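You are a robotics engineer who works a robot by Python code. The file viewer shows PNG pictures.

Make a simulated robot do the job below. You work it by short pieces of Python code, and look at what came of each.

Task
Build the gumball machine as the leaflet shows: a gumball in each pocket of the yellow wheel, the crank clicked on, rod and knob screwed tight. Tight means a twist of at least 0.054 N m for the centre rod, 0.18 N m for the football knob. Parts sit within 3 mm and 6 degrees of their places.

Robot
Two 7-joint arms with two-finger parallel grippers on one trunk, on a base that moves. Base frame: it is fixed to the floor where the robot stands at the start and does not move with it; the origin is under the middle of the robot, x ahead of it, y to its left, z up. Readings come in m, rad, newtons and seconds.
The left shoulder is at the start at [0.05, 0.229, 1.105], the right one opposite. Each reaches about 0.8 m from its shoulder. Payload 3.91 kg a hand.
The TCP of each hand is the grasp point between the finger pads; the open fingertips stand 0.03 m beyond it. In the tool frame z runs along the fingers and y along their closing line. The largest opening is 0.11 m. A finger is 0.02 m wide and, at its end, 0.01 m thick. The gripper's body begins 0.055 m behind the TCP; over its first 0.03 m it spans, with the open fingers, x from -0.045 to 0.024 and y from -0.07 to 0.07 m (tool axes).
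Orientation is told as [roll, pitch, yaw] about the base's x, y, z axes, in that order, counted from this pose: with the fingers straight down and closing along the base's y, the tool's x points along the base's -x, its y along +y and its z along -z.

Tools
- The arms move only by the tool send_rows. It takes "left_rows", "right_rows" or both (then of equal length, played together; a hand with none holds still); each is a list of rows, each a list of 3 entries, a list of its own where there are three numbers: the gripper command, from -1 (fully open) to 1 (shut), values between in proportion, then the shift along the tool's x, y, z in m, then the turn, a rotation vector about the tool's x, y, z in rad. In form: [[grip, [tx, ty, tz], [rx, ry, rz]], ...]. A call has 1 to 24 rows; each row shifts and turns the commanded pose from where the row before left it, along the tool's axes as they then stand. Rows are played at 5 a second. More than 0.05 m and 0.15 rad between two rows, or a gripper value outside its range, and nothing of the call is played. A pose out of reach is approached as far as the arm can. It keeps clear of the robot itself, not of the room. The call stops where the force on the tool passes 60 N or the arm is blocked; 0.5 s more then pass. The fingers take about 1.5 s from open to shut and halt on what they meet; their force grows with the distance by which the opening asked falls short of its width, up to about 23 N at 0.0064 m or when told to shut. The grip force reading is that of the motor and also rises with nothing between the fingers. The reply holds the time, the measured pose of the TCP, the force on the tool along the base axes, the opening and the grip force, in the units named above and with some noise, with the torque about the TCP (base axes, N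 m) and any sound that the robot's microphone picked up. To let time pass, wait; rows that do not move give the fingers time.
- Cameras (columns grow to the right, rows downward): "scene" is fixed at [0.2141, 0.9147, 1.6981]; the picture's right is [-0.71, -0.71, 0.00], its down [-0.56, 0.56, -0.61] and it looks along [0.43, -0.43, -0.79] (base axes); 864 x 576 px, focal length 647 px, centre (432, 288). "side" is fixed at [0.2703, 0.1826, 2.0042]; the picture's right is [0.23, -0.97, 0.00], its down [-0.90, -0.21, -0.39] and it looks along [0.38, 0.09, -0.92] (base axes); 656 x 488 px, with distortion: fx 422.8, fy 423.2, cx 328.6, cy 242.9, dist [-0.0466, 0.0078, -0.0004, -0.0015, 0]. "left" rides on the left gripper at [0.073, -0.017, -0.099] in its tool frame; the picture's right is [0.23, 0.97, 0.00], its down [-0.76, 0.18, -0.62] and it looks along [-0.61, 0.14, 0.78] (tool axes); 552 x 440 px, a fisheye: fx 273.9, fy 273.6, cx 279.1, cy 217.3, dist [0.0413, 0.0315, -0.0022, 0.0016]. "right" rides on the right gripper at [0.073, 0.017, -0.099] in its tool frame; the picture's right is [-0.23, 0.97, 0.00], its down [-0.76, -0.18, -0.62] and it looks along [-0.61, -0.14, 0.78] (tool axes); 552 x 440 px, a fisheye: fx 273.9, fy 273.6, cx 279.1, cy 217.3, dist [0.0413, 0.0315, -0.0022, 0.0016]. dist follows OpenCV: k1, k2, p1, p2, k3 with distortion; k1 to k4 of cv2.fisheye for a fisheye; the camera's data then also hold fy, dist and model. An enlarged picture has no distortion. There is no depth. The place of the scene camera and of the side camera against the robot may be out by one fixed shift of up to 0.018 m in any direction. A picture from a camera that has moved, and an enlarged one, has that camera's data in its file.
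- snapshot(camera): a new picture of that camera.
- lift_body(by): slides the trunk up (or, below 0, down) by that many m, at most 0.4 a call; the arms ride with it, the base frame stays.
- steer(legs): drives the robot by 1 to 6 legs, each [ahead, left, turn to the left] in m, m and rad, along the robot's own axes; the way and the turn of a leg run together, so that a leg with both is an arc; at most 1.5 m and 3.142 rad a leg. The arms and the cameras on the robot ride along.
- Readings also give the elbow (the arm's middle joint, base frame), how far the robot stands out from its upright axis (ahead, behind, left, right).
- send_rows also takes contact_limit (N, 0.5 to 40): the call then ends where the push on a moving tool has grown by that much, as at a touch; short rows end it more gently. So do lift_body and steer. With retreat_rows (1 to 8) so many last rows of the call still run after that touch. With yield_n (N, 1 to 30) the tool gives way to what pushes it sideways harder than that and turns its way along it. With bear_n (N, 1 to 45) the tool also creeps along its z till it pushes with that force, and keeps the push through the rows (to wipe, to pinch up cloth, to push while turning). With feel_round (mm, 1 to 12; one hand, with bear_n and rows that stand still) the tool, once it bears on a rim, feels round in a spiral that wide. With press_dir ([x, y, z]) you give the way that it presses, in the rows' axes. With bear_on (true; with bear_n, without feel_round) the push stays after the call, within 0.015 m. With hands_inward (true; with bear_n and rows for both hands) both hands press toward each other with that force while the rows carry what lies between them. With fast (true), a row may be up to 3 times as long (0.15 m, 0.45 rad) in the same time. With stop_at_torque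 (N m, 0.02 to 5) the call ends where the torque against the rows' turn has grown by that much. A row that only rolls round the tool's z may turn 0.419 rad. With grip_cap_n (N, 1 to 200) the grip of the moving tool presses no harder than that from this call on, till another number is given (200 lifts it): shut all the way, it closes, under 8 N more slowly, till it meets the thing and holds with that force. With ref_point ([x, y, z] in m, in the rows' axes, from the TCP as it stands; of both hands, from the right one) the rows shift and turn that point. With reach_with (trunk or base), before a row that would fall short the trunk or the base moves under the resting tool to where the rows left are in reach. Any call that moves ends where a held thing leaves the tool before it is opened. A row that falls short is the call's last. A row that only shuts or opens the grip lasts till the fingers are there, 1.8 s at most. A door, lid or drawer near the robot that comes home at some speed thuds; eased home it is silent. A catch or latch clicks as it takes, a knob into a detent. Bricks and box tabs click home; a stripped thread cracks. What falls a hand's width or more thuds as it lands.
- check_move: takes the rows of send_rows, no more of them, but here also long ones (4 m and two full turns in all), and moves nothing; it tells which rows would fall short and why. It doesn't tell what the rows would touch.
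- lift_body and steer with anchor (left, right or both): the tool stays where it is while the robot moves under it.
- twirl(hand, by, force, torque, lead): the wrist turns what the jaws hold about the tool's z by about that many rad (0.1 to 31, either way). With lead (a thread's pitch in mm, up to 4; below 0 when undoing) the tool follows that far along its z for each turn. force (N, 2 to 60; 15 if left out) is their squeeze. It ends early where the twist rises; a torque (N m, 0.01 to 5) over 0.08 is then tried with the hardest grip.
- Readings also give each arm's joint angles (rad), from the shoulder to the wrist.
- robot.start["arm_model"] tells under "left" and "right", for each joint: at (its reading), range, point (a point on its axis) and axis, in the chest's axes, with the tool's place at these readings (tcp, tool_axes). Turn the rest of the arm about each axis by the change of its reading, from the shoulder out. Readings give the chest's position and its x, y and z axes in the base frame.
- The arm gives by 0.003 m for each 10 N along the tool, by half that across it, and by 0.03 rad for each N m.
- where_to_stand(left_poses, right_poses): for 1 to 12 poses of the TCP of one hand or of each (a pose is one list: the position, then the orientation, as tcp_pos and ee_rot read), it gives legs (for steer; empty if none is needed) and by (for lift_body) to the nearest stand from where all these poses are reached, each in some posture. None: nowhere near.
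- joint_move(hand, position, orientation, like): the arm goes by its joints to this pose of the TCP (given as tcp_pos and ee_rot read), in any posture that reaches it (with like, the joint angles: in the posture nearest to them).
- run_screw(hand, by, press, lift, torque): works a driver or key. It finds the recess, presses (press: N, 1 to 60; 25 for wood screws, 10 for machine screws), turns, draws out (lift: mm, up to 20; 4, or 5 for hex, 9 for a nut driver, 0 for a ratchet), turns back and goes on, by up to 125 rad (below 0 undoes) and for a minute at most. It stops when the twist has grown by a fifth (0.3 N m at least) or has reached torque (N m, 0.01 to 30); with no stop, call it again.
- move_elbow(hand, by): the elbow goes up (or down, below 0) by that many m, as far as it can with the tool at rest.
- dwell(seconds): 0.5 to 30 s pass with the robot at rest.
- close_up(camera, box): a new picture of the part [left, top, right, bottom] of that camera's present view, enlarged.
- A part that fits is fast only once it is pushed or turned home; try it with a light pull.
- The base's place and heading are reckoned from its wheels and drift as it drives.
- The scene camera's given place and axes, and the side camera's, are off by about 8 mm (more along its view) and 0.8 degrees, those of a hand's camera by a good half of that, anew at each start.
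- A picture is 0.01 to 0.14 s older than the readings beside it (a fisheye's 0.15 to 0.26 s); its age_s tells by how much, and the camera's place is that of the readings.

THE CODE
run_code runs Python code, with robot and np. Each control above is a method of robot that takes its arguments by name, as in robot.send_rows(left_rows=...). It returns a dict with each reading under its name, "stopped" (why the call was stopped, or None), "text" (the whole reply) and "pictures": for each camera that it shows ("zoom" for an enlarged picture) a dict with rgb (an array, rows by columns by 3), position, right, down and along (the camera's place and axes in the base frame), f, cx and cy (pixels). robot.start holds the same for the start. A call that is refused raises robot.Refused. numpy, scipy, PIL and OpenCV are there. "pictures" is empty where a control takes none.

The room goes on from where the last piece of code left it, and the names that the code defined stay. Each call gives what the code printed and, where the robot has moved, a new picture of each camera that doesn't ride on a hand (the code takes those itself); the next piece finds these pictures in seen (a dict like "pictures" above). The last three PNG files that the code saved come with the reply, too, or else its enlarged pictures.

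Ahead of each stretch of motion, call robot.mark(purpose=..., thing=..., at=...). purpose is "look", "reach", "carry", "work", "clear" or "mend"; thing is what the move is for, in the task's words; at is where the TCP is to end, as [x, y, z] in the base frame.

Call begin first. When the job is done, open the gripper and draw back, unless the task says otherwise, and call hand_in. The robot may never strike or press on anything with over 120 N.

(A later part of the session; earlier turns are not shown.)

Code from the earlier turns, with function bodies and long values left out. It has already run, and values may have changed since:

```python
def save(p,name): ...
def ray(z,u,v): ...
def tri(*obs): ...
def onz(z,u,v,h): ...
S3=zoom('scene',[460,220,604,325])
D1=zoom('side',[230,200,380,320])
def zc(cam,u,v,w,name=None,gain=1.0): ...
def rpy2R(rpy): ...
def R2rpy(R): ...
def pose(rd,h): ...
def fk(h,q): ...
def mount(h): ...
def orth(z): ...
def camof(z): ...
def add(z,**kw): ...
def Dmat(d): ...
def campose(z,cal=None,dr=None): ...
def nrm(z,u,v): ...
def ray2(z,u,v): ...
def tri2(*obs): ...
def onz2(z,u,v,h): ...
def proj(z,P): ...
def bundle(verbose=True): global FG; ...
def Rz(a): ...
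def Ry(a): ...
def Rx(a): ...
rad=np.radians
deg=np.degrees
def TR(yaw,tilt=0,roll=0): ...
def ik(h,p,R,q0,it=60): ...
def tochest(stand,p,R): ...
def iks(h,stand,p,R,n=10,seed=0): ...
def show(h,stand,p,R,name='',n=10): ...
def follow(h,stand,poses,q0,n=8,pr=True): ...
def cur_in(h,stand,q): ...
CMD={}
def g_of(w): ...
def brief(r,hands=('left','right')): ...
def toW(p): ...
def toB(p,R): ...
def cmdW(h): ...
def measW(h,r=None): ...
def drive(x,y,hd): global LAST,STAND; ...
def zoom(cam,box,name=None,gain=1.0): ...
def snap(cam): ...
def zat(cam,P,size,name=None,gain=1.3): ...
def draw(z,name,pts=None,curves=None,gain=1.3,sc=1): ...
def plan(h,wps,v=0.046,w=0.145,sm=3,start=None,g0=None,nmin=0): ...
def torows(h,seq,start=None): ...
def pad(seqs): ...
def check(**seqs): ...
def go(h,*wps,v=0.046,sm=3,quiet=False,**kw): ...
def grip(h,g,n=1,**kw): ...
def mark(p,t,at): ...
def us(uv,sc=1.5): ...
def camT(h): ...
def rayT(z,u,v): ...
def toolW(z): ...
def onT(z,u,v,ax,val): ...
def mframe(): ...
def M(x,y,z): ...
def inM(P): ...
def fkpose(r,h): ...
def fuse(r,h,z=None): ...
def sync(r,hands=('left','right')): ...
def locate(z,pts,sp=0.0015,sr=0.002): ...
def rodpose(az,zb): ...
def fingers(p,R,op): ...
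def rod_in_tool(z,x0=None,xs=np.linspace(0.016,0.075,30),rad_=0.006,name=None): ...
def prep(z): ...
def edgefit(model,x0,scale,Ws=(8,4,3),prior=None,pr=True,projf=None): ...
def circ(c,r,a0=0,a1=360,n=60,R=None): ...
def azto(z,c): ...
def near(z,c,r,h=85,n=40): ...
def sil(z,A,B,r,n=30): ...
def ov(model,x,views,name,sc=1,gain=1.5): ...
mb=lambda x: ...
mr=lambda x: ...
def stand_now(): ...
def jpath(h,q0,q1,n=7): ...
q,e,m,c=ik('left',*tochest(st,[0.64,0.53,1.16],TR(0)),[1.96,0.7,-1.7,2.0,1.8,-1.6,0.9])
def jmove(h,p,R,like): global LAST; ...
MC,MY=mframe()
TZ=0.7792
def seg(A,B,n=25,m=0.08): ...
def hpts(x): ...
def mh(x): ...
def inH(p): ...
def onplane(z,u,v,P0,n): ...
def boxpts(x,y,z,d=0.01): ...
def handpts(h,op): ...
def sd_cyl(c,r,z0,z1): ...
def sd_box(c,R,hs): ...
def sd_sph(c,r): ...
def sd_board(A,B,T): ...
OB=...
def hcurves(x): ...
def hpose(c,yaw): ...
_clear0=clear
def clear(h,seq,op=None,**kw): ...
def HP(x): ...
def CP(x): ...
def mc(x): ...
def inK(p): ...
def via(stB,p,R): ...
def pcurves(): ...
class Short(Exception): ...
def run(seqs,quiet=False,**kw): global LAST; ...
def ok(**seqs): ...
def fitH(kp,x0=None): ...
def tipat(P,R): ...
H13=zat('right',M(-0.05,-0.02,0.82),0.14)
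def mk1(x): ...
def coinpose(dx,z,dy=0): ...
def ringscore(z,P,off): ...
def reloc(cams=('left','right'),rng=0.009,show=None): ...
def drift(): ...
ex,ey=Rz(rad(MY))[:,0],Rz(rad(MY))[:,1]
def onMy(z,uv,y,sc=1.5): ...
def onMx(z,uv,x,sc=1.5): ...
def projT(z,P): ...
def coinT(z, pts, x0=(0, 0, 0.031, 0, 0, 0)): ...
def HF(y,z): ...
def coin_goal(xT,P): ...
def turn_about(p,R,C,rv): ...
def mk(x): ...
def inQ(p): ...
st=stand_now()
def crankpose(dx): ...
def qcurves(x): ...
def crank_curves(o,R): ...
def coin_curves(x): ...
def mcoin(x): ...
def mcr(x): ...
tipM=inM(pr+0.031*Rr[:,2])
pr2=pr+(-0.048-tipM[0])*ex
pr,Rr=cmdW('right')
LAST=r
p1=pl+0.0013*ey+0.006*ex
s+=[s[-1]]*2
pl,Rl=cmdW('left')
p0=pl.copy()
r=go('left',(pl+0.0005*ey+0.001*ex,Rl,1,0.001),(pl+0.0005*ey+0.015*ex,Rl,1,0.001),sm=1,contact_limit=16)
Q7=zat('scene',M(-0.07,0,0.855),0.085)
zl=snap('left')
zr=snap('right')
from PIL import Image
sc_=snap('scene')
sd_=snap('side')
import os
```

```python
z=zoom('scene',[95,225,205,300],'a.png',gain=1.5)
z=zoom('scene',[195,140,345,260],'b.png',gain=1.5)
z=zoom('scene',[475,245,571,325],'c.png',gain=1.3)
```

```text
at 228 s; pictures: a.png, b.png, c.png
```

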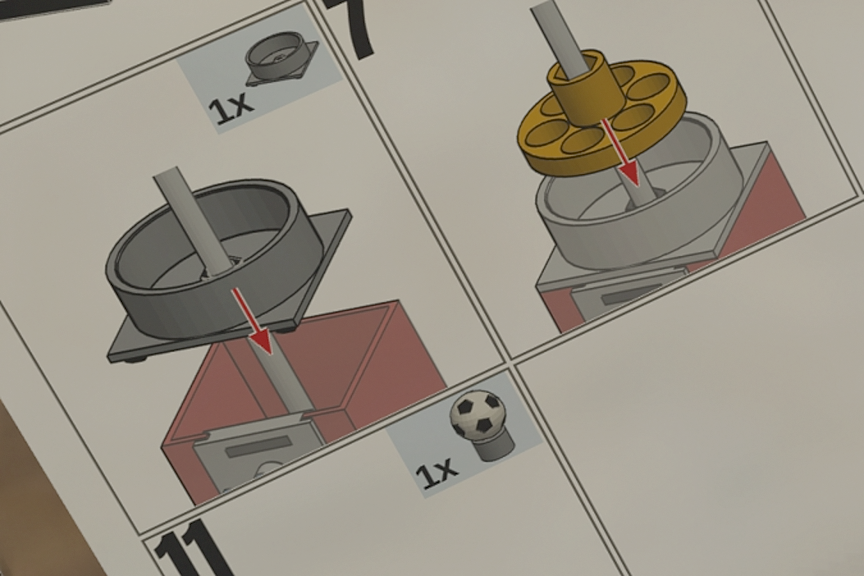

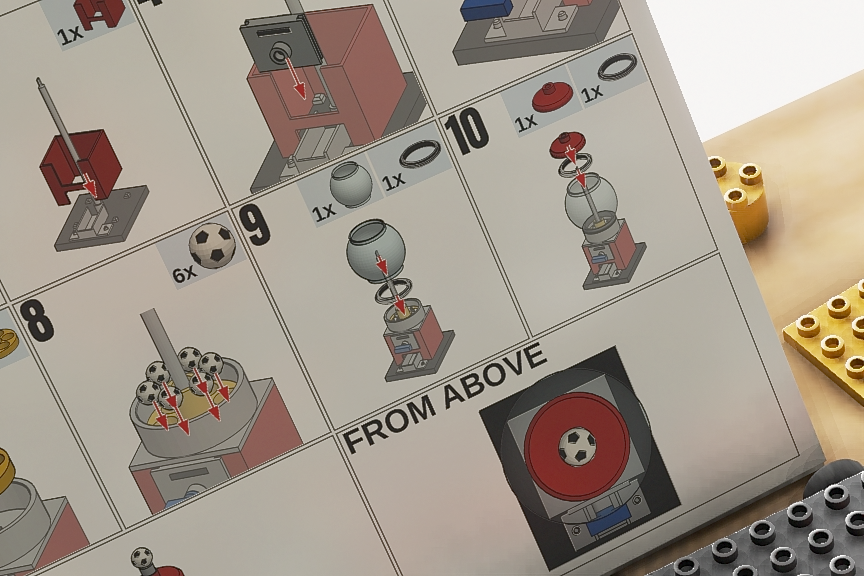

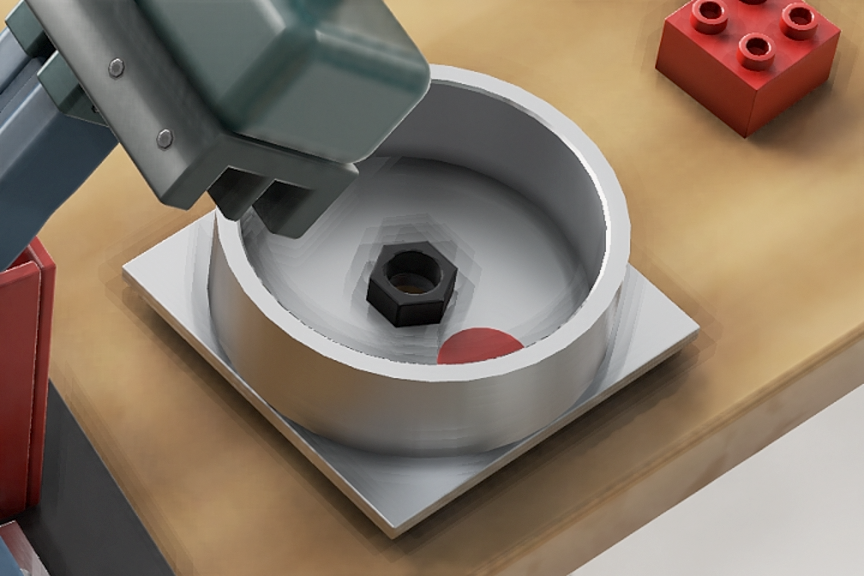

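```python
pL,RL=cmdW('left')
mark('work','crank',pL-0.002*RL[:,2])
ex=Rz(rad(MY))[:,0] if Rz(1).shape==(3,3) else None
print(ex, RL[:,2])
r=robot.send_rows(left_rows=[[1,[0,0,-0.0015],[0,0,0]]]*4+[[1,[0,0,0],[0,0,0]]]*2)
print(r['left_tcp_pos'], r['left_wrist_force'], np.dot(r['left_wrist_force'],RL[:,2]), r['left_opening'], r['right_wrist_force'], r['stopped'])
f=np.dot(r['left_wrist_force'],RL[:,2]); n=0
while f<2.5 and n<4:
    r=robot.send_rows(left_rows=[[1,[0,0,-0.001],[0,0,0]]]+[[1,[0,0,0],[0,0,0]]]*2); n+=1
    f=np.dot(r['left_wrist_force'],RL[:,2])
    print(r['left_tcp_pos'], r['left_wrist_force'], f, r['left_opening'], r['right_wrist_force'], r['stopped'])
print(r['text'])
rr_=r
z=zoom('scene',[405,275,489,345],'a.png',gain=1.6)
```

```text
[ 0.9377 -0.3476 -0.    ] [ 0.938  -0.3466  0.0043]
[0.5907, 0.4645, 0.8541] [1.4, 0.8, 0.8] 1.03941113788973 0.0109 [-0.5, -0.5, 18.1] None
[0.5904, 0.4646, 0.8542] [3.4, -0.3, -0.4] 3.2915158316378816 0.0109 [-2.2, -1.3, 18.4] None
time_s: 229.9
left_tcp_pos: [0.5904, 0.4646, 0.8542]
left_ee_rot: [1.576, 0.001, -1.931]
left_wrist_force: [3.4, -0.3, -0.4]
left_mean force: [3.3, -0.42, 0.13]
left_wrist_torque: [0.0, 0.05, 0.05]
left_opening: 0.0109
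left_grip_force: 23.2
left_joint angles: [0.826, 0.955, -1.99, 1.941, -1.262, -1.222, 0.705]
left_elbow: [0.3813, 0.759, 1.0484]
right_tcp_pos: [0.6319, 0.4237, 0.912]
right_ee_rot: [0.002, 0.715, -1.928]
right_wrist_force: [-2.2, -1.3, 18.4]
right_mean force: [-1.09, -1.74, 18.61]
right_still pressing with: 18
right_wrist_torque: [0.16, -0.03, 0.0]
right_opening: 0.0
right_grip_force: 18.3
right_joint angles: [1.473, 0.129, -1.874, 1.548, -1.909, 0.564, 0.356]
right_elbow: [0.5236, 0.0296, 1.1505]
left joints allow a turn about the tool's z of: [3.84, -2.269]
trunk travel left (down, up): [-0.406, 0.097]
robot x, y, heading: [0.1776, 0.2948, -0.039]
stands out: [0.498, 0.295, 0.541, 0.311]
chest position: [0.1749, 0.2935, 1.1853]
chest axes: [[0.9993, -0.0384, 0.001], [0.0384, 0.9993, 0.0006], [-0.001, -0.0006, 1.0]]
at 230 s; pictures: scene, side, a.png
```

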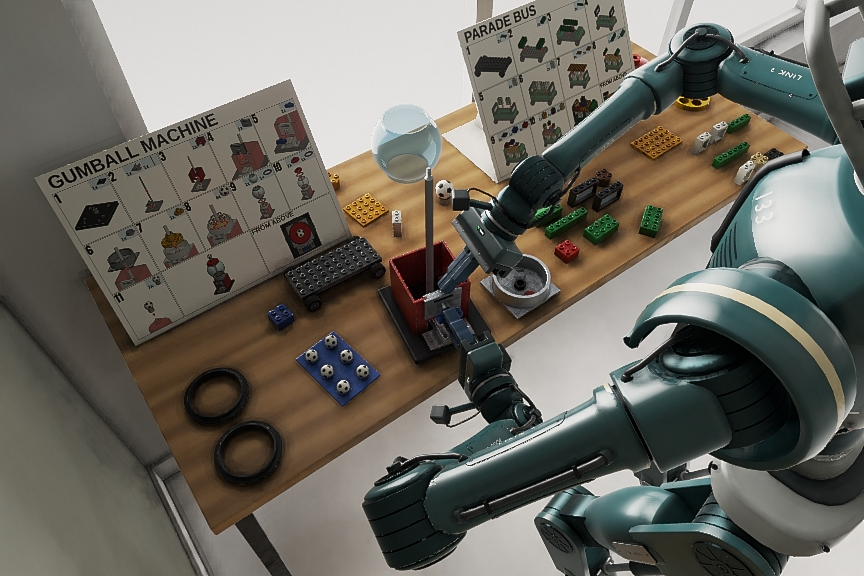

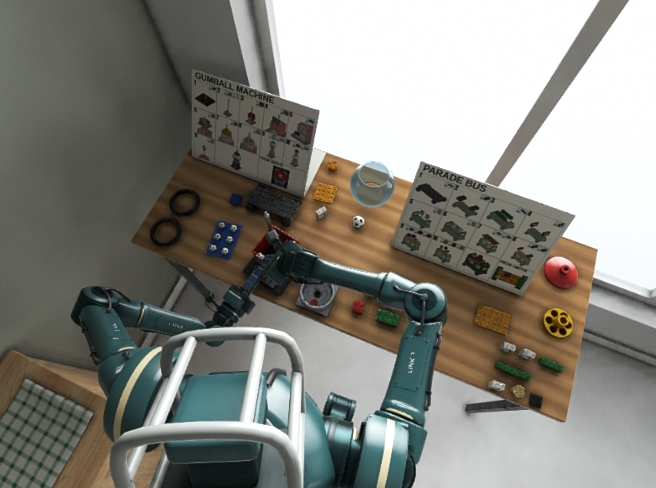

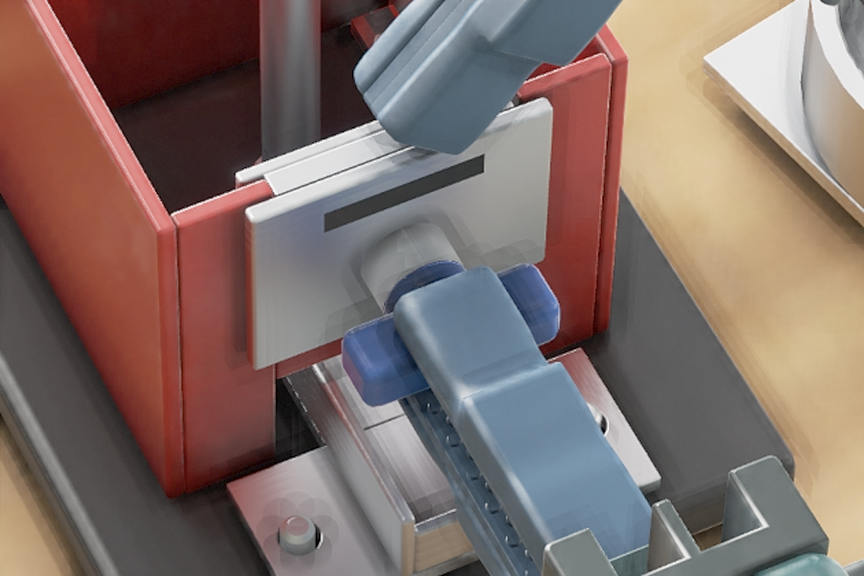

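```python
LAST=rr_ if not isinstance(LAST,dict) else LAST
LAST.update(rr_) 
SH=zat('scene',[0.603,0.296,0.80],0.17,'a.png'); DH=zat('side',[0.603,0.296,0.80],0.17,'b.png')
def hopmodel(x,views=None):
    cx,cy,yaw,ro,ri,zt,hp,zp=x[:8]
    out=[]
    Q=Rz(rad(yaw))
    c=lambda a,b,z: np.array([cx,cy,z])+Q@np.array([a,b,0])
    for z in (views or HV):
        out.append((z,circ([cx,cy,zt],ro))); out.append((z,circ([cx,cy,zt],ri)))
        pc=campose(z)[0]
        for (a,b) in [((-1,-1),(-1,1)),((-1,1),(1,1)),((1,1),(1,-1)),((1,-1),(-1,-1))]:
            A=c(a[0]*hp,a[1]*hp,zp); B=c(b[0]*hp,b[1]*hp,zp)
            out.append((z,seg(A,A+(B-A)*0.3,10))); out.append((z,seg(B,B+(A-B)*0.3,10)))
    return out
HV=[S3,D1,H13,DH]
x0=[0.6025,0.2963,-8.5,0.047,0.042,0.818,0.05,0.787]
ov(hopmodel,x0,[S3,H13],'c.png',sc=1)
print([ (z['rgb'].shape, campose(z)[0].round(3)) for z in HV])
```

```text
[((576, 864, 3), array([0.213, 0.91 , 1.683])), ((489, 656, 3), array([0.273, 0.183, 2.   ])), ((552, 552, 3), array([0.608, 0.511, 0.95 ])), ((489, 656, 3), array([0.273, 0.183, 2.   ]))]
at 230 s; pictures: a.png, b.png, c.png
```

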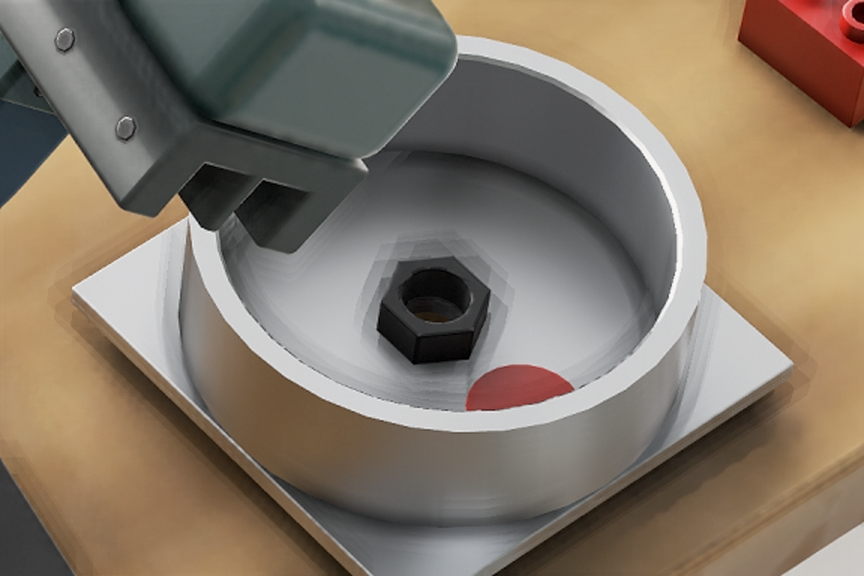

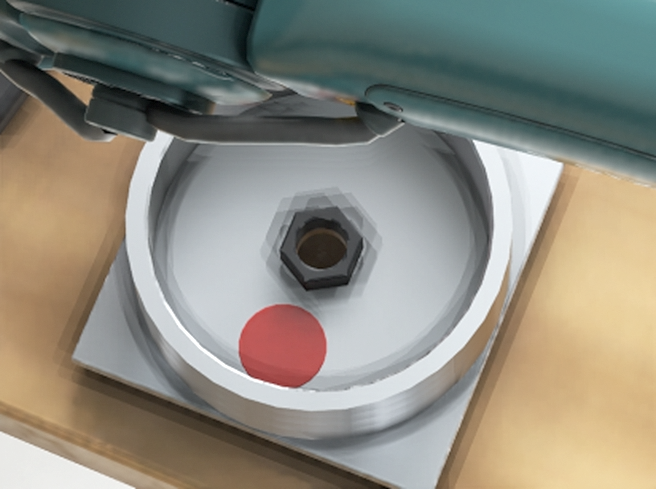

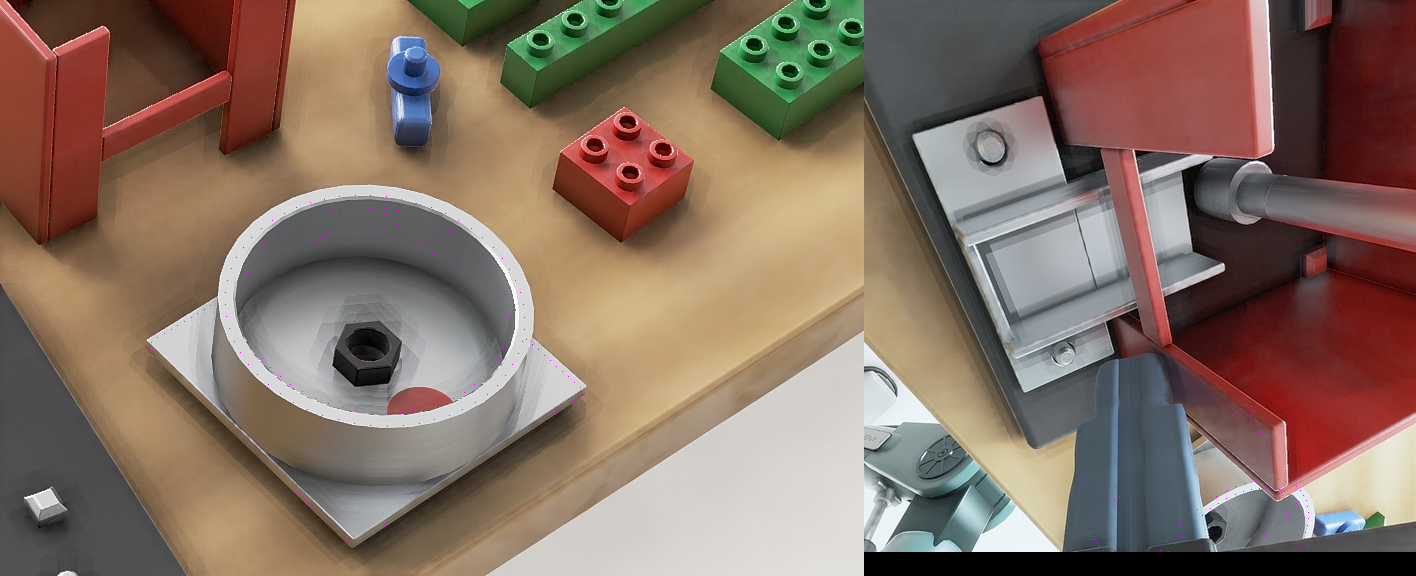

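```python
def hopmodel(x,views=None):
    cx,cy,yaw,ro,ri,zt,hp,zp=x[:8]
    out=[]
    Q=Rz(rad(yaw))
    c=lambda a,b,z: np.array([cx,cy,z])+Q@np.array([a,b,0])
    for z in (views or HV):
        out.append((z,circ([cx,cy,zt],ro))); out.append((z,circ([cx,cy,zt],ri)))
        E=[((-1,1),(-1,-1)),((-1,-1),(-1,1)),((-1,-1),(1,-1))]
        if z is S3: E+=[((1,1),(-1,1)),((-1,1),(1,1)),((1,1),(1,-1))]
        else: E+=[((1,-1),(-1,-1)),((1,-1),(1,1)),((-1,1),(1,1))]
        for a,b in E:
            A=c(a[0]*hp,a[1]*hp,zp); B=c(b[0]*hp,b[1]*hp,zp)
            out.append((z,seg(A,A+(B-A)*0.22,12)))
    return out
HV=[S3,D1]
for nm,uv in [('BL',(147,341)),('FL',(352,540)),('FR',(586,385))]:
    print(nm,[onz2(S3,*uv,h).round(4) for h in (0.786,0.789)])
x0=np.array([0.6025,0.2963,-8.5,0.048,0.043,0.820,0.05,0.788])
xh=edgefit(hopmodel,x0,[.001,.001,1,.001,.001,.001,.001,.001],Ws=(6,4,3,2))
print(xh)
ov(hopmodel,xh,[S3,D1],'c.png',sc=1)
```

```text
BL [array([0.6605, 0.336 , 0.786 ]), array([0.659, 0.338, 0.789])]
FL [array([0.562 , 0.3507, 0.786 ]), array([0.5609, 0.3526, 0.789 ])]
FR [array([0.5476, 0.2511, 0.786 ]), array([0.5465, 0.2533, 0.789 ])]
fit [ 0.6024  0.2964 -8.3607  0.0495  0.0444  0.8205  0.05    0.7903] med 0.23 n 374
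[ 0.6024  0.2964 -8.3607  0.0495  0.0444  0.8205  0.05    0.7903]
at 230 s; pictures: c.png
```

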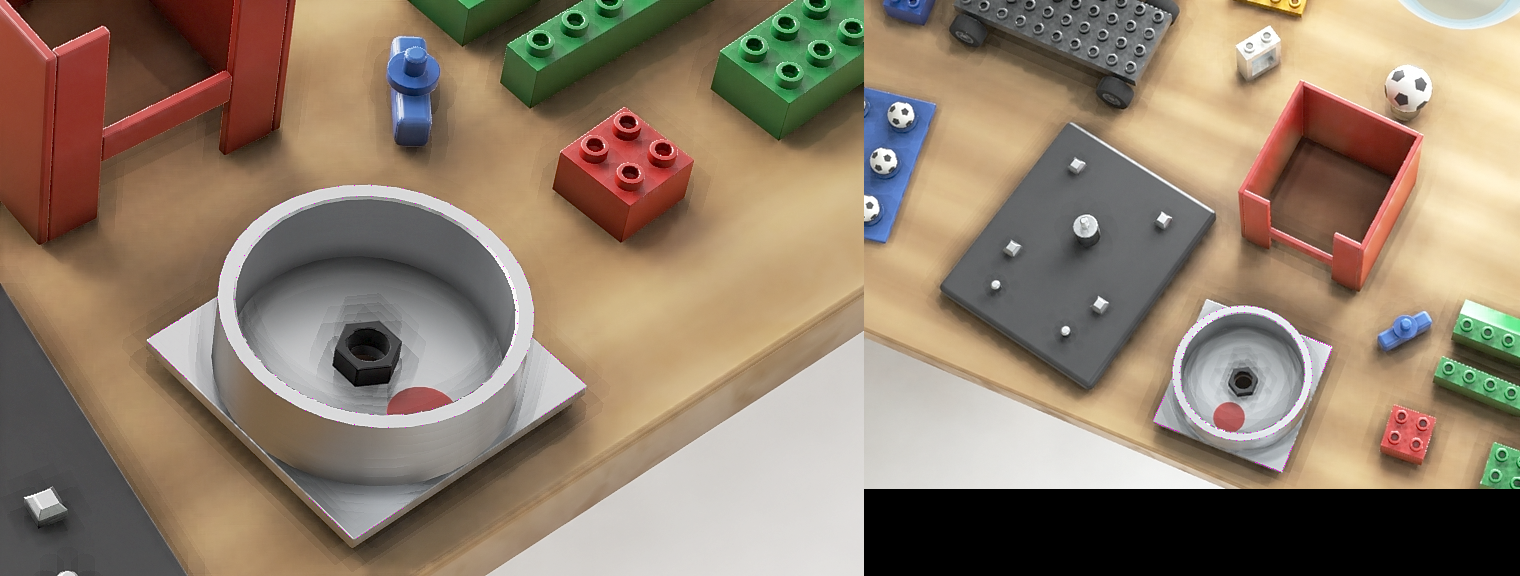

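```python
HOP=xh.copy()
def hexmodel(x):
    cx,cy,a,r,zt,rh=x
    out=[]
    for z in [SH,DH]:
        V=[np.array([cx+r*np.cos(rad(a+60*i)),cy+r*np.sin(rad(a+60*i)),zt]) for i in range(7)]
        pc=campose(z)[0]
        for i in range(6):
            mid=(V[i]+V[i+1])/2; n=mid-np.array([cx,cy,zt])
            if np.dot(n[:2],(pc-mid)[:2])<0: out.append((z,seg(V[i],V[i+1],12)))
        out.append((z,circ([cx,cy,zt],rh)))
    return out
for uv in [(378,304),(403,262),(456,255),(490,290)]:
    P=onz2(SH,*uv,0.8003); d=P-np.array([0.6024,0.2964,0.8003]); print(P.round(4),np.hypot(*d[:2]).round(4),deg(np.arctan2(d[1],d[0])).round(1))
xx=edgefit(hexmodel,[0.6024,0.2964,-8.4,0.011,0.8003,0.007],[.001,.001,1,.001,.001,.001],Ws=(8,5,3))
ov(hexmodel,xx,[SH,DH],'c.png')
print(stand_now(), cmdW('left'), cmdW('right'))
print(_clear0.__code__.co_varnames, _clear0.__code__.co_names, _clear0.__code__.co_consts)
```

```text
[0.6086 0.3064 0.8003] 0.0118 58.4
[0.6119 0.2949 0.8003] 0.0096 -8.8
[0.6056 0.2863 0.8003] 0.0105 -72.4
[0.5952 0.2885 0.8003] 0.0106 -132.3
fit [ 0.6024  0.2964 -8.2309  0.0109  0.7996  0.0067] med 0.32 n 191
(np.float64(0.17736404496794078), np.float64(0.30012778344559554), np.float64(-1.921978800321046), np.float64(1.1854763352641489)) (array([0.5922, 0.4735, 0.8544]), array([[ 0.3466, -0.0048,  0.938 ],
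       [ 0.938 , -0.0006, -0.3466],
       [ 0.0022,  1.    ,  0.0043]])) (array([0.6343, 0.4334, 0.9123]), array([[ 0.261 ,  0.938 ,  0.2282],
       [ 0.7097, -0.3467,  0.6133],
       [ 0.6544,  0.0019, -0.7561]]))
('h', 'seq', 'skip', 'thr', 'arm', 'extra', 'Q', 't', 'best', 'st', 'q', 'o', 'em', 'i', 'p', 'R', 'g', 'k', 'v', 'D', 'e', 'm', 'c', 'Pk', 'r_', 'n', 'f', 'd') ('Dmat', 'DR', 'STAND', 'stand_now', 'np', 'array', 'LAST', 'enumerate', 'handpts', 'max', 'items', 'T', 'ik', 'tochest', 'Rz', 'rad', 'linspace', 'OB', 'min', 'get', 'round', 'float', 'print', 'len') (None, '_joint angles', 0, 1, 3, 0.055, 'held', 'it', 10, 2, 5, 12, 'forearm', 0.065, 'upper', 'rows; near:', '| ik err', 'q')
at 230 s; pictures: c.png
```

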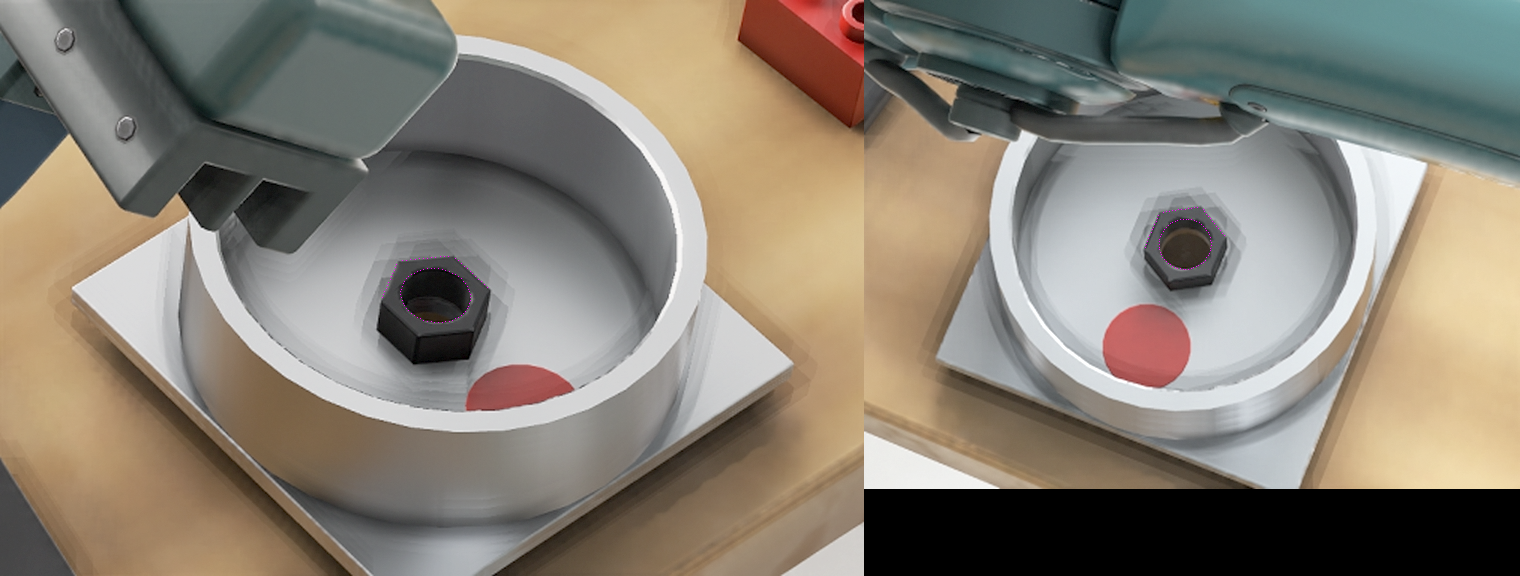

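```python
sync(rr_)
ex=Rz(rad(MY))[:,0]; ey=Rz(rad(MY))[:,1]; up=np.array([0,0,1.])
pL,RL=cmdW('left'); pR,RR=cmdW('right')
GY=36.6; GT=55
RG=TR(GY,GT,180)
Cg=np.array([HOP[0],HOP[1],0.809])
pG=Cg-0.016*RG[:,2]
pre=pG-0.045*RG[:,2]+0.012*up
OB['hopper']=sd_cyl(np.array([HOP[0],HOP[1]]),0.0495,TZ,0.8205)
OB['hopplate']=sd_box(np.array([HOP[0],HOP[1],0.785]),Rz(rad(HOP[2])),np.array([0.05,0.05,0.0053]))
OB['crank']=sd_box(M(-0.075,0,0.854),Rz(rad(MY)),np.array([0.012,0.024,0.006]))
sR=plan('right',[(pR,RR,1,0.02),(pR-0.02*ey+0.016*up,RR,1,0.015),(pR-0.085*ey+0.02*up-0.02*ex,TR(58,45,180),0.9,0.035),(pre+np.array([0,0,0.03])-0.01*RG[:,2],TR(GY+3,GT-2,180),-1,0.035),(pre,RG,-1,0.02)],w=0.12)
g1=g_of(0.026)
restL=np.array([0.47,0.60,0.95]); RrestL=TR(-20,35,0)
sL=plan('left',[(pL-0.035*ex,RL,g1,0.018),(pL-0.075*ex+0.03*ey+0.02*up,TR(MY,82,75),g1,0.035),(restL,RrestL,g_of(0.04),0.035)],g0=g1,w=0.13)
print(len(sR),len(sL))
clear('right',sR); clear('left',sL)
ok(left=sL,right=sR)
st=stand_now()
q=np.array(LAST['right_joint angles'])
def hp(z,c=MC,yaw=GY+MY-HOP[2]):
    R=TR(yaw,GT,180); return (np.array([c[0],c[1],z])-0.016*R[:,2],R)
o=follow('right',st,[(pR,RR),(pre,RG),(pG,RG),(pG+0.2*up,RG),(pG+0.335*up,RG),hp(1.145),hp(1.0),hp(0.906)],q)
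```

```text
11 18
right 11 rows; near: {('finger', 'housing'): (0.002, 0), ('cam', 'rod'): (0.011, 0), ('finger', 'hopper'): (0.017, 10)} | ik err 0.098 q [ 0.12  0.49 -0.85  2.15 -2.86  0.93  0.4 ]
left 18 rows; near: {('finger', 'chute'): (0.011, 0), ('finger', 'crank'): (0.006, 0), ('body', 'table'): (0.021, 0)} | ik err 0.118 q [ 0.51  1.98 -1.16  2.51  0.55 -0.53  1.05]
18 rows: left hand would fall short: row 11, 12, 13, 14, 15, 16, 17 (row 11: joint 4 at its end (1 is at the shoulder); short by 0.008 m and 0.087 rad; the last pose is in reach with the trunk moved by -0.25 m; with reach_with the robot looks for a place from which the rows are in reach)
right hand would fall short: row 8, 9, 10 (row 8: joint 5 at its end (1 is at the shoulder); short by 0.015 m and 0.052 rad; another posture of the arm reaches the last pose; with reach_with the robot looks for a place from which the rows are in reach)
Traceback (most recent call last):
  File "code113", line 19, in <module>
    ok(left=sL,right=sR)
    ~~^^^^^^^^^^^^^^^^^^
  File "code76", line 17, in ok
    if 'every row is in reach' not in r['text']: raise Short(r['text'])
                                                 ^^^^^^^^^^^^^^^^^^^^^^
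Short: left hand would fall short: row 11, 12, 13, 14, 15, 16, 17 (row 11: joint 4 at its end (1 is at the shoulder); short by 0.008 m and 0.087 rad; the last pose is in reach with the trunk moved by -0.25 m; with reach_with the robot looks for a place from which the rows are in reach)
right hand would fall short: row 8, 9, 10 (row 8: joint 5 at its end (1 is at the shoulder); short by 0.015 m and 0.052 rad; another posture of the arm reaches the last pose; with reach_with the robot looks for a place from which the rows are in reach)
at 230 s; pictures: scene, side
```

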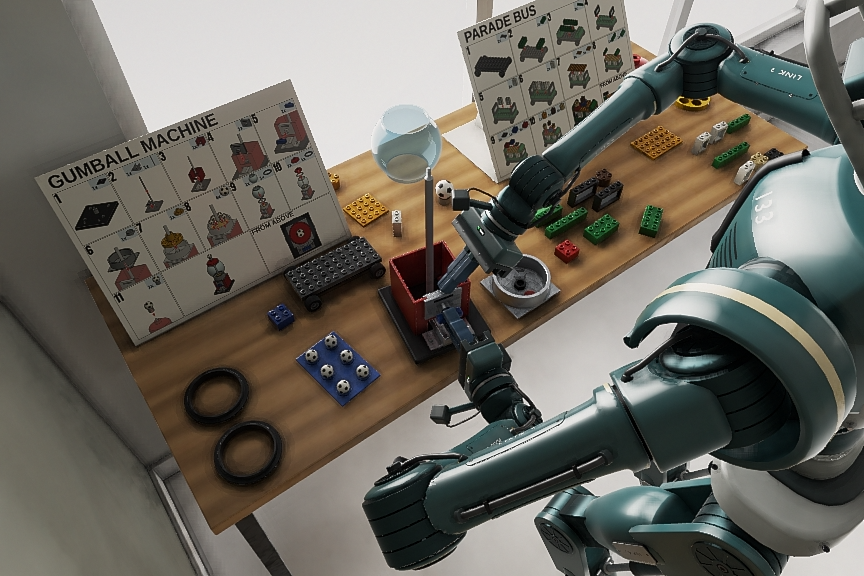

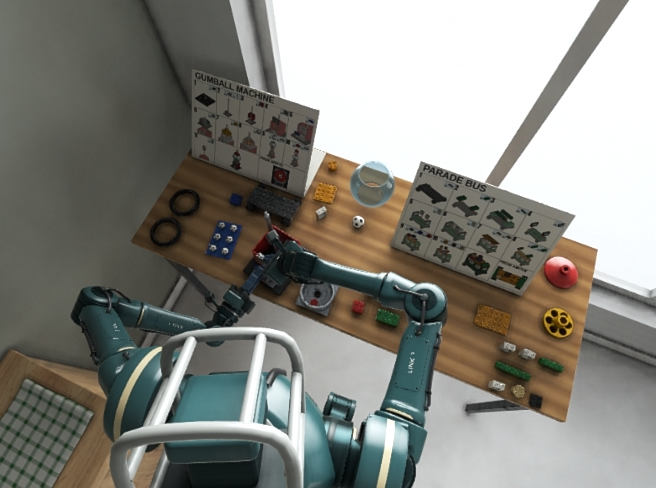

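```python
am=robot.start['arm_model']['right']
print([ (np.round(j['range'],2).tolist()) for j in (am['joints'] if 'joints' in am else am)] if not isinstance(am,dict) or 'joints' in am else am)
st=stand_now()
q=np.array(LAST['right_joint angles'])
for GY,GT in [(36.6,55),(52,55),(62,55),(62,50),(70,52)]:
    RG=TR(GY,GT,180); pG=Cg-0.016*RG[:,2]; pre=pG-0.045*RG[:,2]+0.012*up
    def hp(z,c=MC):
        R=TR(GY+MY-HOP[2],GT,180); return (np.array([c[0],c[1],z])-0.016*R[:,2],R)
    print(GY,GT)
    o=follow('right',st,[(pR,RR),(pre,RG),(pG,RG),(pG+0.2*up,RG),(pG+0.335*up,RG),hp(1.145),hp(1.0),hp(0.906)],q)
```

```text
{'at': [1.64899, 0.08098, -1.26816, 1.50692, -1.50954, 1.88321, -1.69384], 'range': [[-1.15192, 2.96706], [-0.40143, 2.56563], [-2.56563, 2.56563], [0.03491, 2.51327], [-2.86234, 2.86234], [-2.00713, 2.00713], [-3.00197, 3.00197]], 'point': [[0.05, -0.1646, 0.0], [0.05, -0.229, 0.0], [0.1424, -0.2365, 0.0072], [0.3591, -0.235, 0.0302], [0.3901, -0.1472, 0.0609], [0.414, 0.0454, 0.1236], [0.414, 0.0454, 0.0686]], 'axis': [[0.0, -1.0, 0.0], [0.0781, 0.0, -0.9969], [0.9937, -0.0808, 0.0778], [-0.0985, -0.297, 0.9498], [0.117, 0.9443, 0.3075], [-0.9924, 0.123, 0.0], [0.0, 0.0, -1.0]], 'slides': [False, False, False, False, False, False, False], 'tcp': [0.414, 0.0454, -0.0664], 'tool_axes': [[-1.0, 0.0002, 0.0], [0.0002, 1.0, 0.0], [0.0, 0.0, -1.0]]}
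36.6 55
0 [ 1.44  0.14 -1.83  1.55 -1.93  0.6   0.33] err 0.0 m 0.54 elbow [0.52 0.04 1.14]
1 [ 0.15  0.51 -0.88  2.15 -2.86  0.92  0.44] err 0.09 m 0.0 elbow [ 0.27 -0.07  0.91]
2 [-0.18 -0.09 -0.38  1.94 -2.86  0.9  -0.43] err 0.068 m 0.0 elbow [0.18 0.11 0.88]
3 [ 0.71  0.46 -0.97  2.31 -2.74  1.38  0.65] err 0.058 m 0.0 elbow [ 0.41 -0.06  0.98]
4 [ 1.53  0.58 -1.23  2.29 -2.21  1.33  1.05] err 0.0 m 0.18 elbow [ 0.48 -0.09  1.18]
5 [ 1.89  0.04 -1.64  1.67 -2.2   1.17  1.39] err 0.0 m 0.28 elbow [0.51 0.07 1.28]
6 [ 1.71 -0.02 -1.92  1.68 -2.52  1.06  1.68] err 0.0 m 0.35 elbow [0.53 0.08 1.22]
7 [ 1.52 -0.07 -2.04  1.56 -2.74  1.02  1.79] err 0.0 m 0.13 elbow [0.53 0.1  1.16]
52 55
0 [ 1.44  0.14 -1.83  1.55 -1.93  0.6   0.33] err 0.0 m 0.54 elbow [0.52 0.04 1.14]
1 [ 0.44  0.72 -1.09  2.08 -2.67  0.67  0.3 ] err 0.0 m 0.19 elbow [ 0.33 -0.13  0.97]
2 [ 0.13  0.36 -0.7   1.88 -2.57  0.8  -0.25] err 0.0 m 0.23 elbow [ 0.27 -0.03  0.9 ]
3 [ 0.6   0.45 -0.75  2.25 -2.43  1.27  0.22] err 0.0 m 0.27 elbow [ 0.39 -0.06  0.96]
4 [ 1.23  0.57 -0.92  2.23 -2.05  1.3   0.56] err 0.0 m 0.24 elbow [ 0.47 -0.09  1.11]
5 [ 1.65  0.15 -1.41  1.7  -2.22  1.1   0.96] err 0.0 m 0.33 elbow [0.53 0.03 1.21]
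6 [ 1.53  0.15 -1.74  1.71 -2.55  0.88  1.25] err 0.0 m 0.32 elbow [0.53 0.03 1.17]
7 [ 1.27  0.13 -1.75  1.59 -2.8   0.82  1.25] err 0.0 m 0.07 elbow [0.51 0.04 1.09]
62 55
0 [ 1.44  0.14 -1.83  1.55 -1.93  0.6   0.33] err 0.0 m 0.54 elbow [0.52 0.04 1.14]
1 [ 0.74  0.81 -1.37  2.   -2.36  0.47  0.13] err 0.0 m 0.48 elbow [ 0.37 -0.15  1.02]
2 [ 0.48  0.59 -1.08  1.82 -2.29  0.58 -0.19] err 0.0 m 0.52 elbow [ 0.35 -0.09  0.95]
3 [ 0.78  0.62 -0.9   2.18 -2.16  1.05  0.13] err 0.0 m 0.34 elbow [ 0.41 -0.1   1.01]
4 [ 1.23  0.62 -0.91  2.16 -1.86  1.19  0.32] err 0.0 m 0.32 elbow [ 0.47 -0.11  1.11]
5 [ 1.55  0.18 -1.31  1.68 -2.12  1.04  0.67] err 0.0 m 0.4 elbow [0.53 0.02 1.19]
6 [ 1.4   0.22 -1.59  1.69 -2.42  0.78  0.87] err 0.0 m 0.44 elbow [0.52 0.01 1.13]
7 [ 1.1   0.19 -1.53  1.57 -2.63  0.71  0.77] err 0.0 m 0.23 elbow [0.49 0.02 1.05]
62 50
0 [ 1.44  0.14 -1.83  1.55 -1.93  0.6   0.33] err 0.0 m 0.54 elbow [0.52 0.04 1.14]
1 [ 0.87  0.79 -1.46  2.01 -2.36  0.56  0.23] err 0.0 m 0.5 elbow [ 0.39 -0.14  1.04]
2 [ 0.6   0.61 -1.2   1.83 -2.34  0.65 -0.03] err 0.0 m 0.51 elbow [ 0.37 -0.1   0.97]
3 [ 0.95  0.64 -1.04  2.16 -2.1   1.07  0.22] err 0.0 m 0.36 elbow [ 0.43 -0.11  1.04]
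4 [ 1.38  0.63 -1.03  2.12 -1.77  1.19  0.34] err 0.0 m 0.35 elbow [ 0.47 -0.11  1.15]
5 [ 1.64  0.16 -1.36  1.62 -1.98  1.05  0.64] err 0.0 m 0.44 elbow [0.53 0.03 1.21]
6 [ 1.48  0.18 -1.64  1.65 -2.27  0.8   0.83] err 0.0 m 0.57 elbow [0.53 0.02 1.16]
7 [ 1.26  0.16 -1.66  1.55 -2.49  0.72  0.83] err 0.0 m 0.37 elbow [0.51 0.03 1.09]
70 52
0 [ 1.44  0.14 -1.83  1.55 -1.93  0.6   0.33] err 0.0 m 0.54 elbow [0.52 0.04 1.14]
1 [ 1.04  0.81 -1.64  1.93 -2.    0.39 -0.11] err 0.0 m 0.59 elbow [ 0.41 -0.15  1.07]
2 [ 0.82  0.66 -1.45  1.77 -2.03  0.46 -0.24] err 0.0 m 0.6 elbow [ 0.4  -0.11  1.01]
3 [ 1.12  0.73 -1.23  2.1  -1.88  0.85  0.03] err 0.0 m 0.42 elbow [ 0.43 -0.13  1.08]
4 [ 1.43  0.69 -1.11  2.07 -1.59  1.04  0.12] err 0.0 m 0.4 elbow [ 0.46 -0.12  1.16]
5 [ 1.61  0.2  -1.35  1.6  -1.87  0.96  0.44] err 0.0 m 0.49 elbow [0.53 0.02 1.2 ]
6 [ 1.42  0.23 -1.58  1.62 -2.15  0.71  0.56] err 0.0 m 0.61 elbow [0.52 0.01 1.14]
7 [ 1.19  0.2  -1.58  1.52 -2.34  0.62  0.51] err 0.0 m 0.52 elbow [0.5  0.02 1.07]
at 230 s; pictures: none, as the robot has not moved
```

```python
GY,GT=66,53
RG=TR(GY,GT,180); pG=Cg-0.016*RG[:,2]; pre=pG-0.04*RG[:,2]+0.012*up
def hp(z,c=MC):
    R=TR(GY+MY-HOP[2],GT,180); return (np.array([c[0],c[1],z])-0.016*R[:,2],R)
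OB['bricks']=sd_box(np.array([0.62,0.10,0.79]),np.eye(3),np.array([0.075,0.09,0.012]))
sR=plan('right',[(pR-0.018*ey+0.016*up,RR,1,0.012),(pR-0.085*ey+0.02*up-0.02*ex,TR(68,45,180),0.9,0.035),(pre+np.array([0,0,0.03])-0.005*RG[:,2],TR(GY,GT-2,180),-1,0.03),(pre,RG,-1,0.015)],w=0.12)
restL=np.array([0.50,0.64,0.91]); RrestL=TR(-20,20,0)
sL=plan('left',[(pL-0.033*ex,RL,g1,0.016),(pL-0.055*ex+0.05*ey+0.015*up,TR(MY,75,72),g1,0.035),(restL,RrestL,g_of(0.04),0.035)],g0=g1,w=0.13)
print(len(sR),len(sL))
clear('right',sR); clear('left',sL)
check(left=sL,right=sR)
s2=plan('right',[hp(1.145),hp(0.906)],start=hp(1.145),g0=g_of(0.099))
clear('right',s2)
```

```text
13 20
right 13 rows; near: {('finger', 'housing'): (0.002, 0), ('cam', 'rod'): (0.011, 0), ('finger', 'hopper'): (0.014, 12)} | ik err 0.0 q [ 0.92  0.8  -1.54  1.95 -2.21  0.42  0.06]
left 20 rows; near: {('finger', 'chute'): (0.011, 0), ('finger', 'crank'): (0.006, 0), ('body', 'table'): (0.02, 0)} | ik err 0.0 q [ 0.72  1.74 -1.21  2.38  1.11 -0.84  0.52]
20 rows: every row is in reach
right 8 rows; near: {('cam', 'rod'): (0.022, 5), ('finger', 'housing'): (0.006, 7)} | ik err 0.0 q [ 1.25  0.19 -1.67  1.54 -2.49  0.61  0.77]
at 230 s; pictures: scene, side
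```

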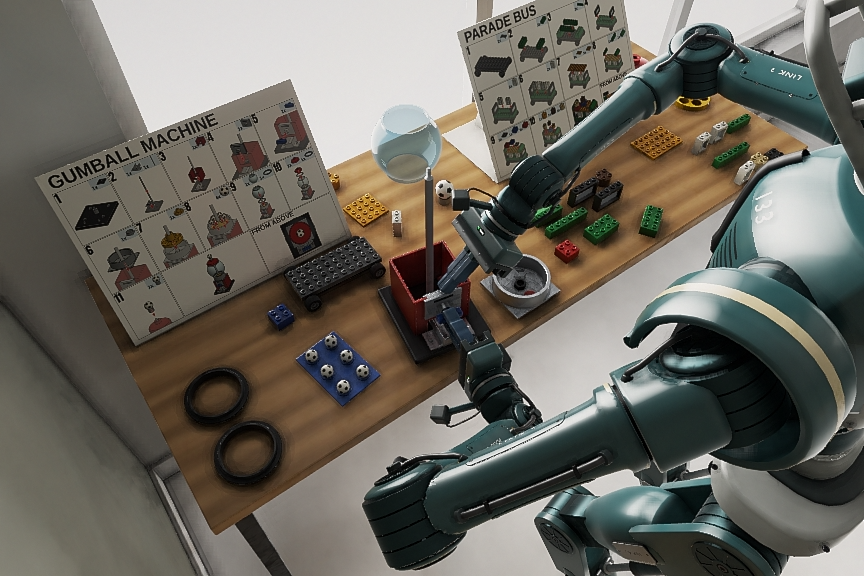

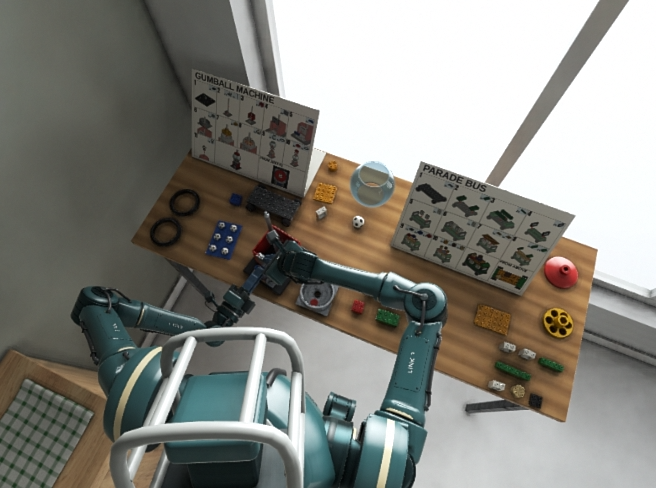

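```python
sR=plan('right',[(pR+0.012*up,RR,1,0.007),(pR-0.02*ey+0.021*up,RR,1,0.018),(pR-0.085*ey+0.024*up-0.02*ex,TR(68,45,180),0.9,0.035),(pre+np.array([0,0,0.03])-0.005*RG[:,2],TR(GY,GT-2,180),-1,0.03),(pre,RG,-1,0.015)],w=0.12)
mark('clear','crank',restL)
grip('left',g1)
sL=plan('left',[(pL-0.033*ex,RL,g1,0.016),(pL-0.055*ex+0.05*ey+0.015*up,TR(MY,75,72),g1,0.035),(restL,RrestL,g_of(0.04),0.035)],w=0.13)
sR=[(CMD['right'][0],CMD['right'][1],1)]*2+sR
sR=sR+[sR[-1]]*max(0,len(sL)-len(sR))
ok(left=sL,right=sR)
mark('reach','hopper',pG)
r=run({'left':sL,'right':sR})
sync(r)
HR=snap('right'); HL=snap('left')
Image.fromarray(np.hstack([HL['rgb'],HR['rgb']])).save('hands.png')
print(cmdW('right')[0]-pre)
z=zoom('scene',[385,235,581,365],'a.png',gain=1.4)
```

```text
t 230.5 stopped: None
  left W [0.5905 0.4736 0.8552] F [0.1, -1.0, -0.4] T [-0.01, 0.01, -0.02] open 0.026 gf 0.1  dcmd mm [-1.3 -0.1  0.7] rot [ 0.    -0.002 -0.001]
     q [0.824, 0.958, -1.99, 1.944, -1.264, -1.225, 0.703] elb [0.3844, 0.759, 1.0485]
  TEXT: left joints allow a turn about the tool's z of: [3.84, -2.269]
20 rows: every row is in reach
t 235.4 stopped: None
  left W [0.4992 0.6411 0.9098] F [-0.3, 0.3, 0.4] T [-0.01, 0.03, -0.01] open 0.0399 gf 0.0  dcmd mm [-0.8  1.1 -0.2] rot [-0.002 -0.001 -0.002]
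     q [1.166, 1.735, -1.625, 2.388, 1.11, -0.897, 0.469] elb [0.2177, 0.8318, 1.1978]
  right W [0.5841 0.2544 0.8483] F [-0.1, -0.1, 1.0] T [-0.03, -0.01, 0.0] open 0.1099 gf 0.0  dcmd mm [-0.1 -1.1 -6.4] rot [-0.019  0.007 -0.   ]
     q [1.203, 0.766, -1.899, 1.943, -2.503, 0.278, 0.508] elb [0.4271, -0.144, 1.0943]
  TEXT: left joints allow a turn about the tool's z of: [3.491, -2.443] | right joints allow a turn about the tool's z of: [3.84, -3.84]
[-0.0003 -0.0006 -0.006 ]
at 235 s; pictures: scene, side, hands.png, a.png
```

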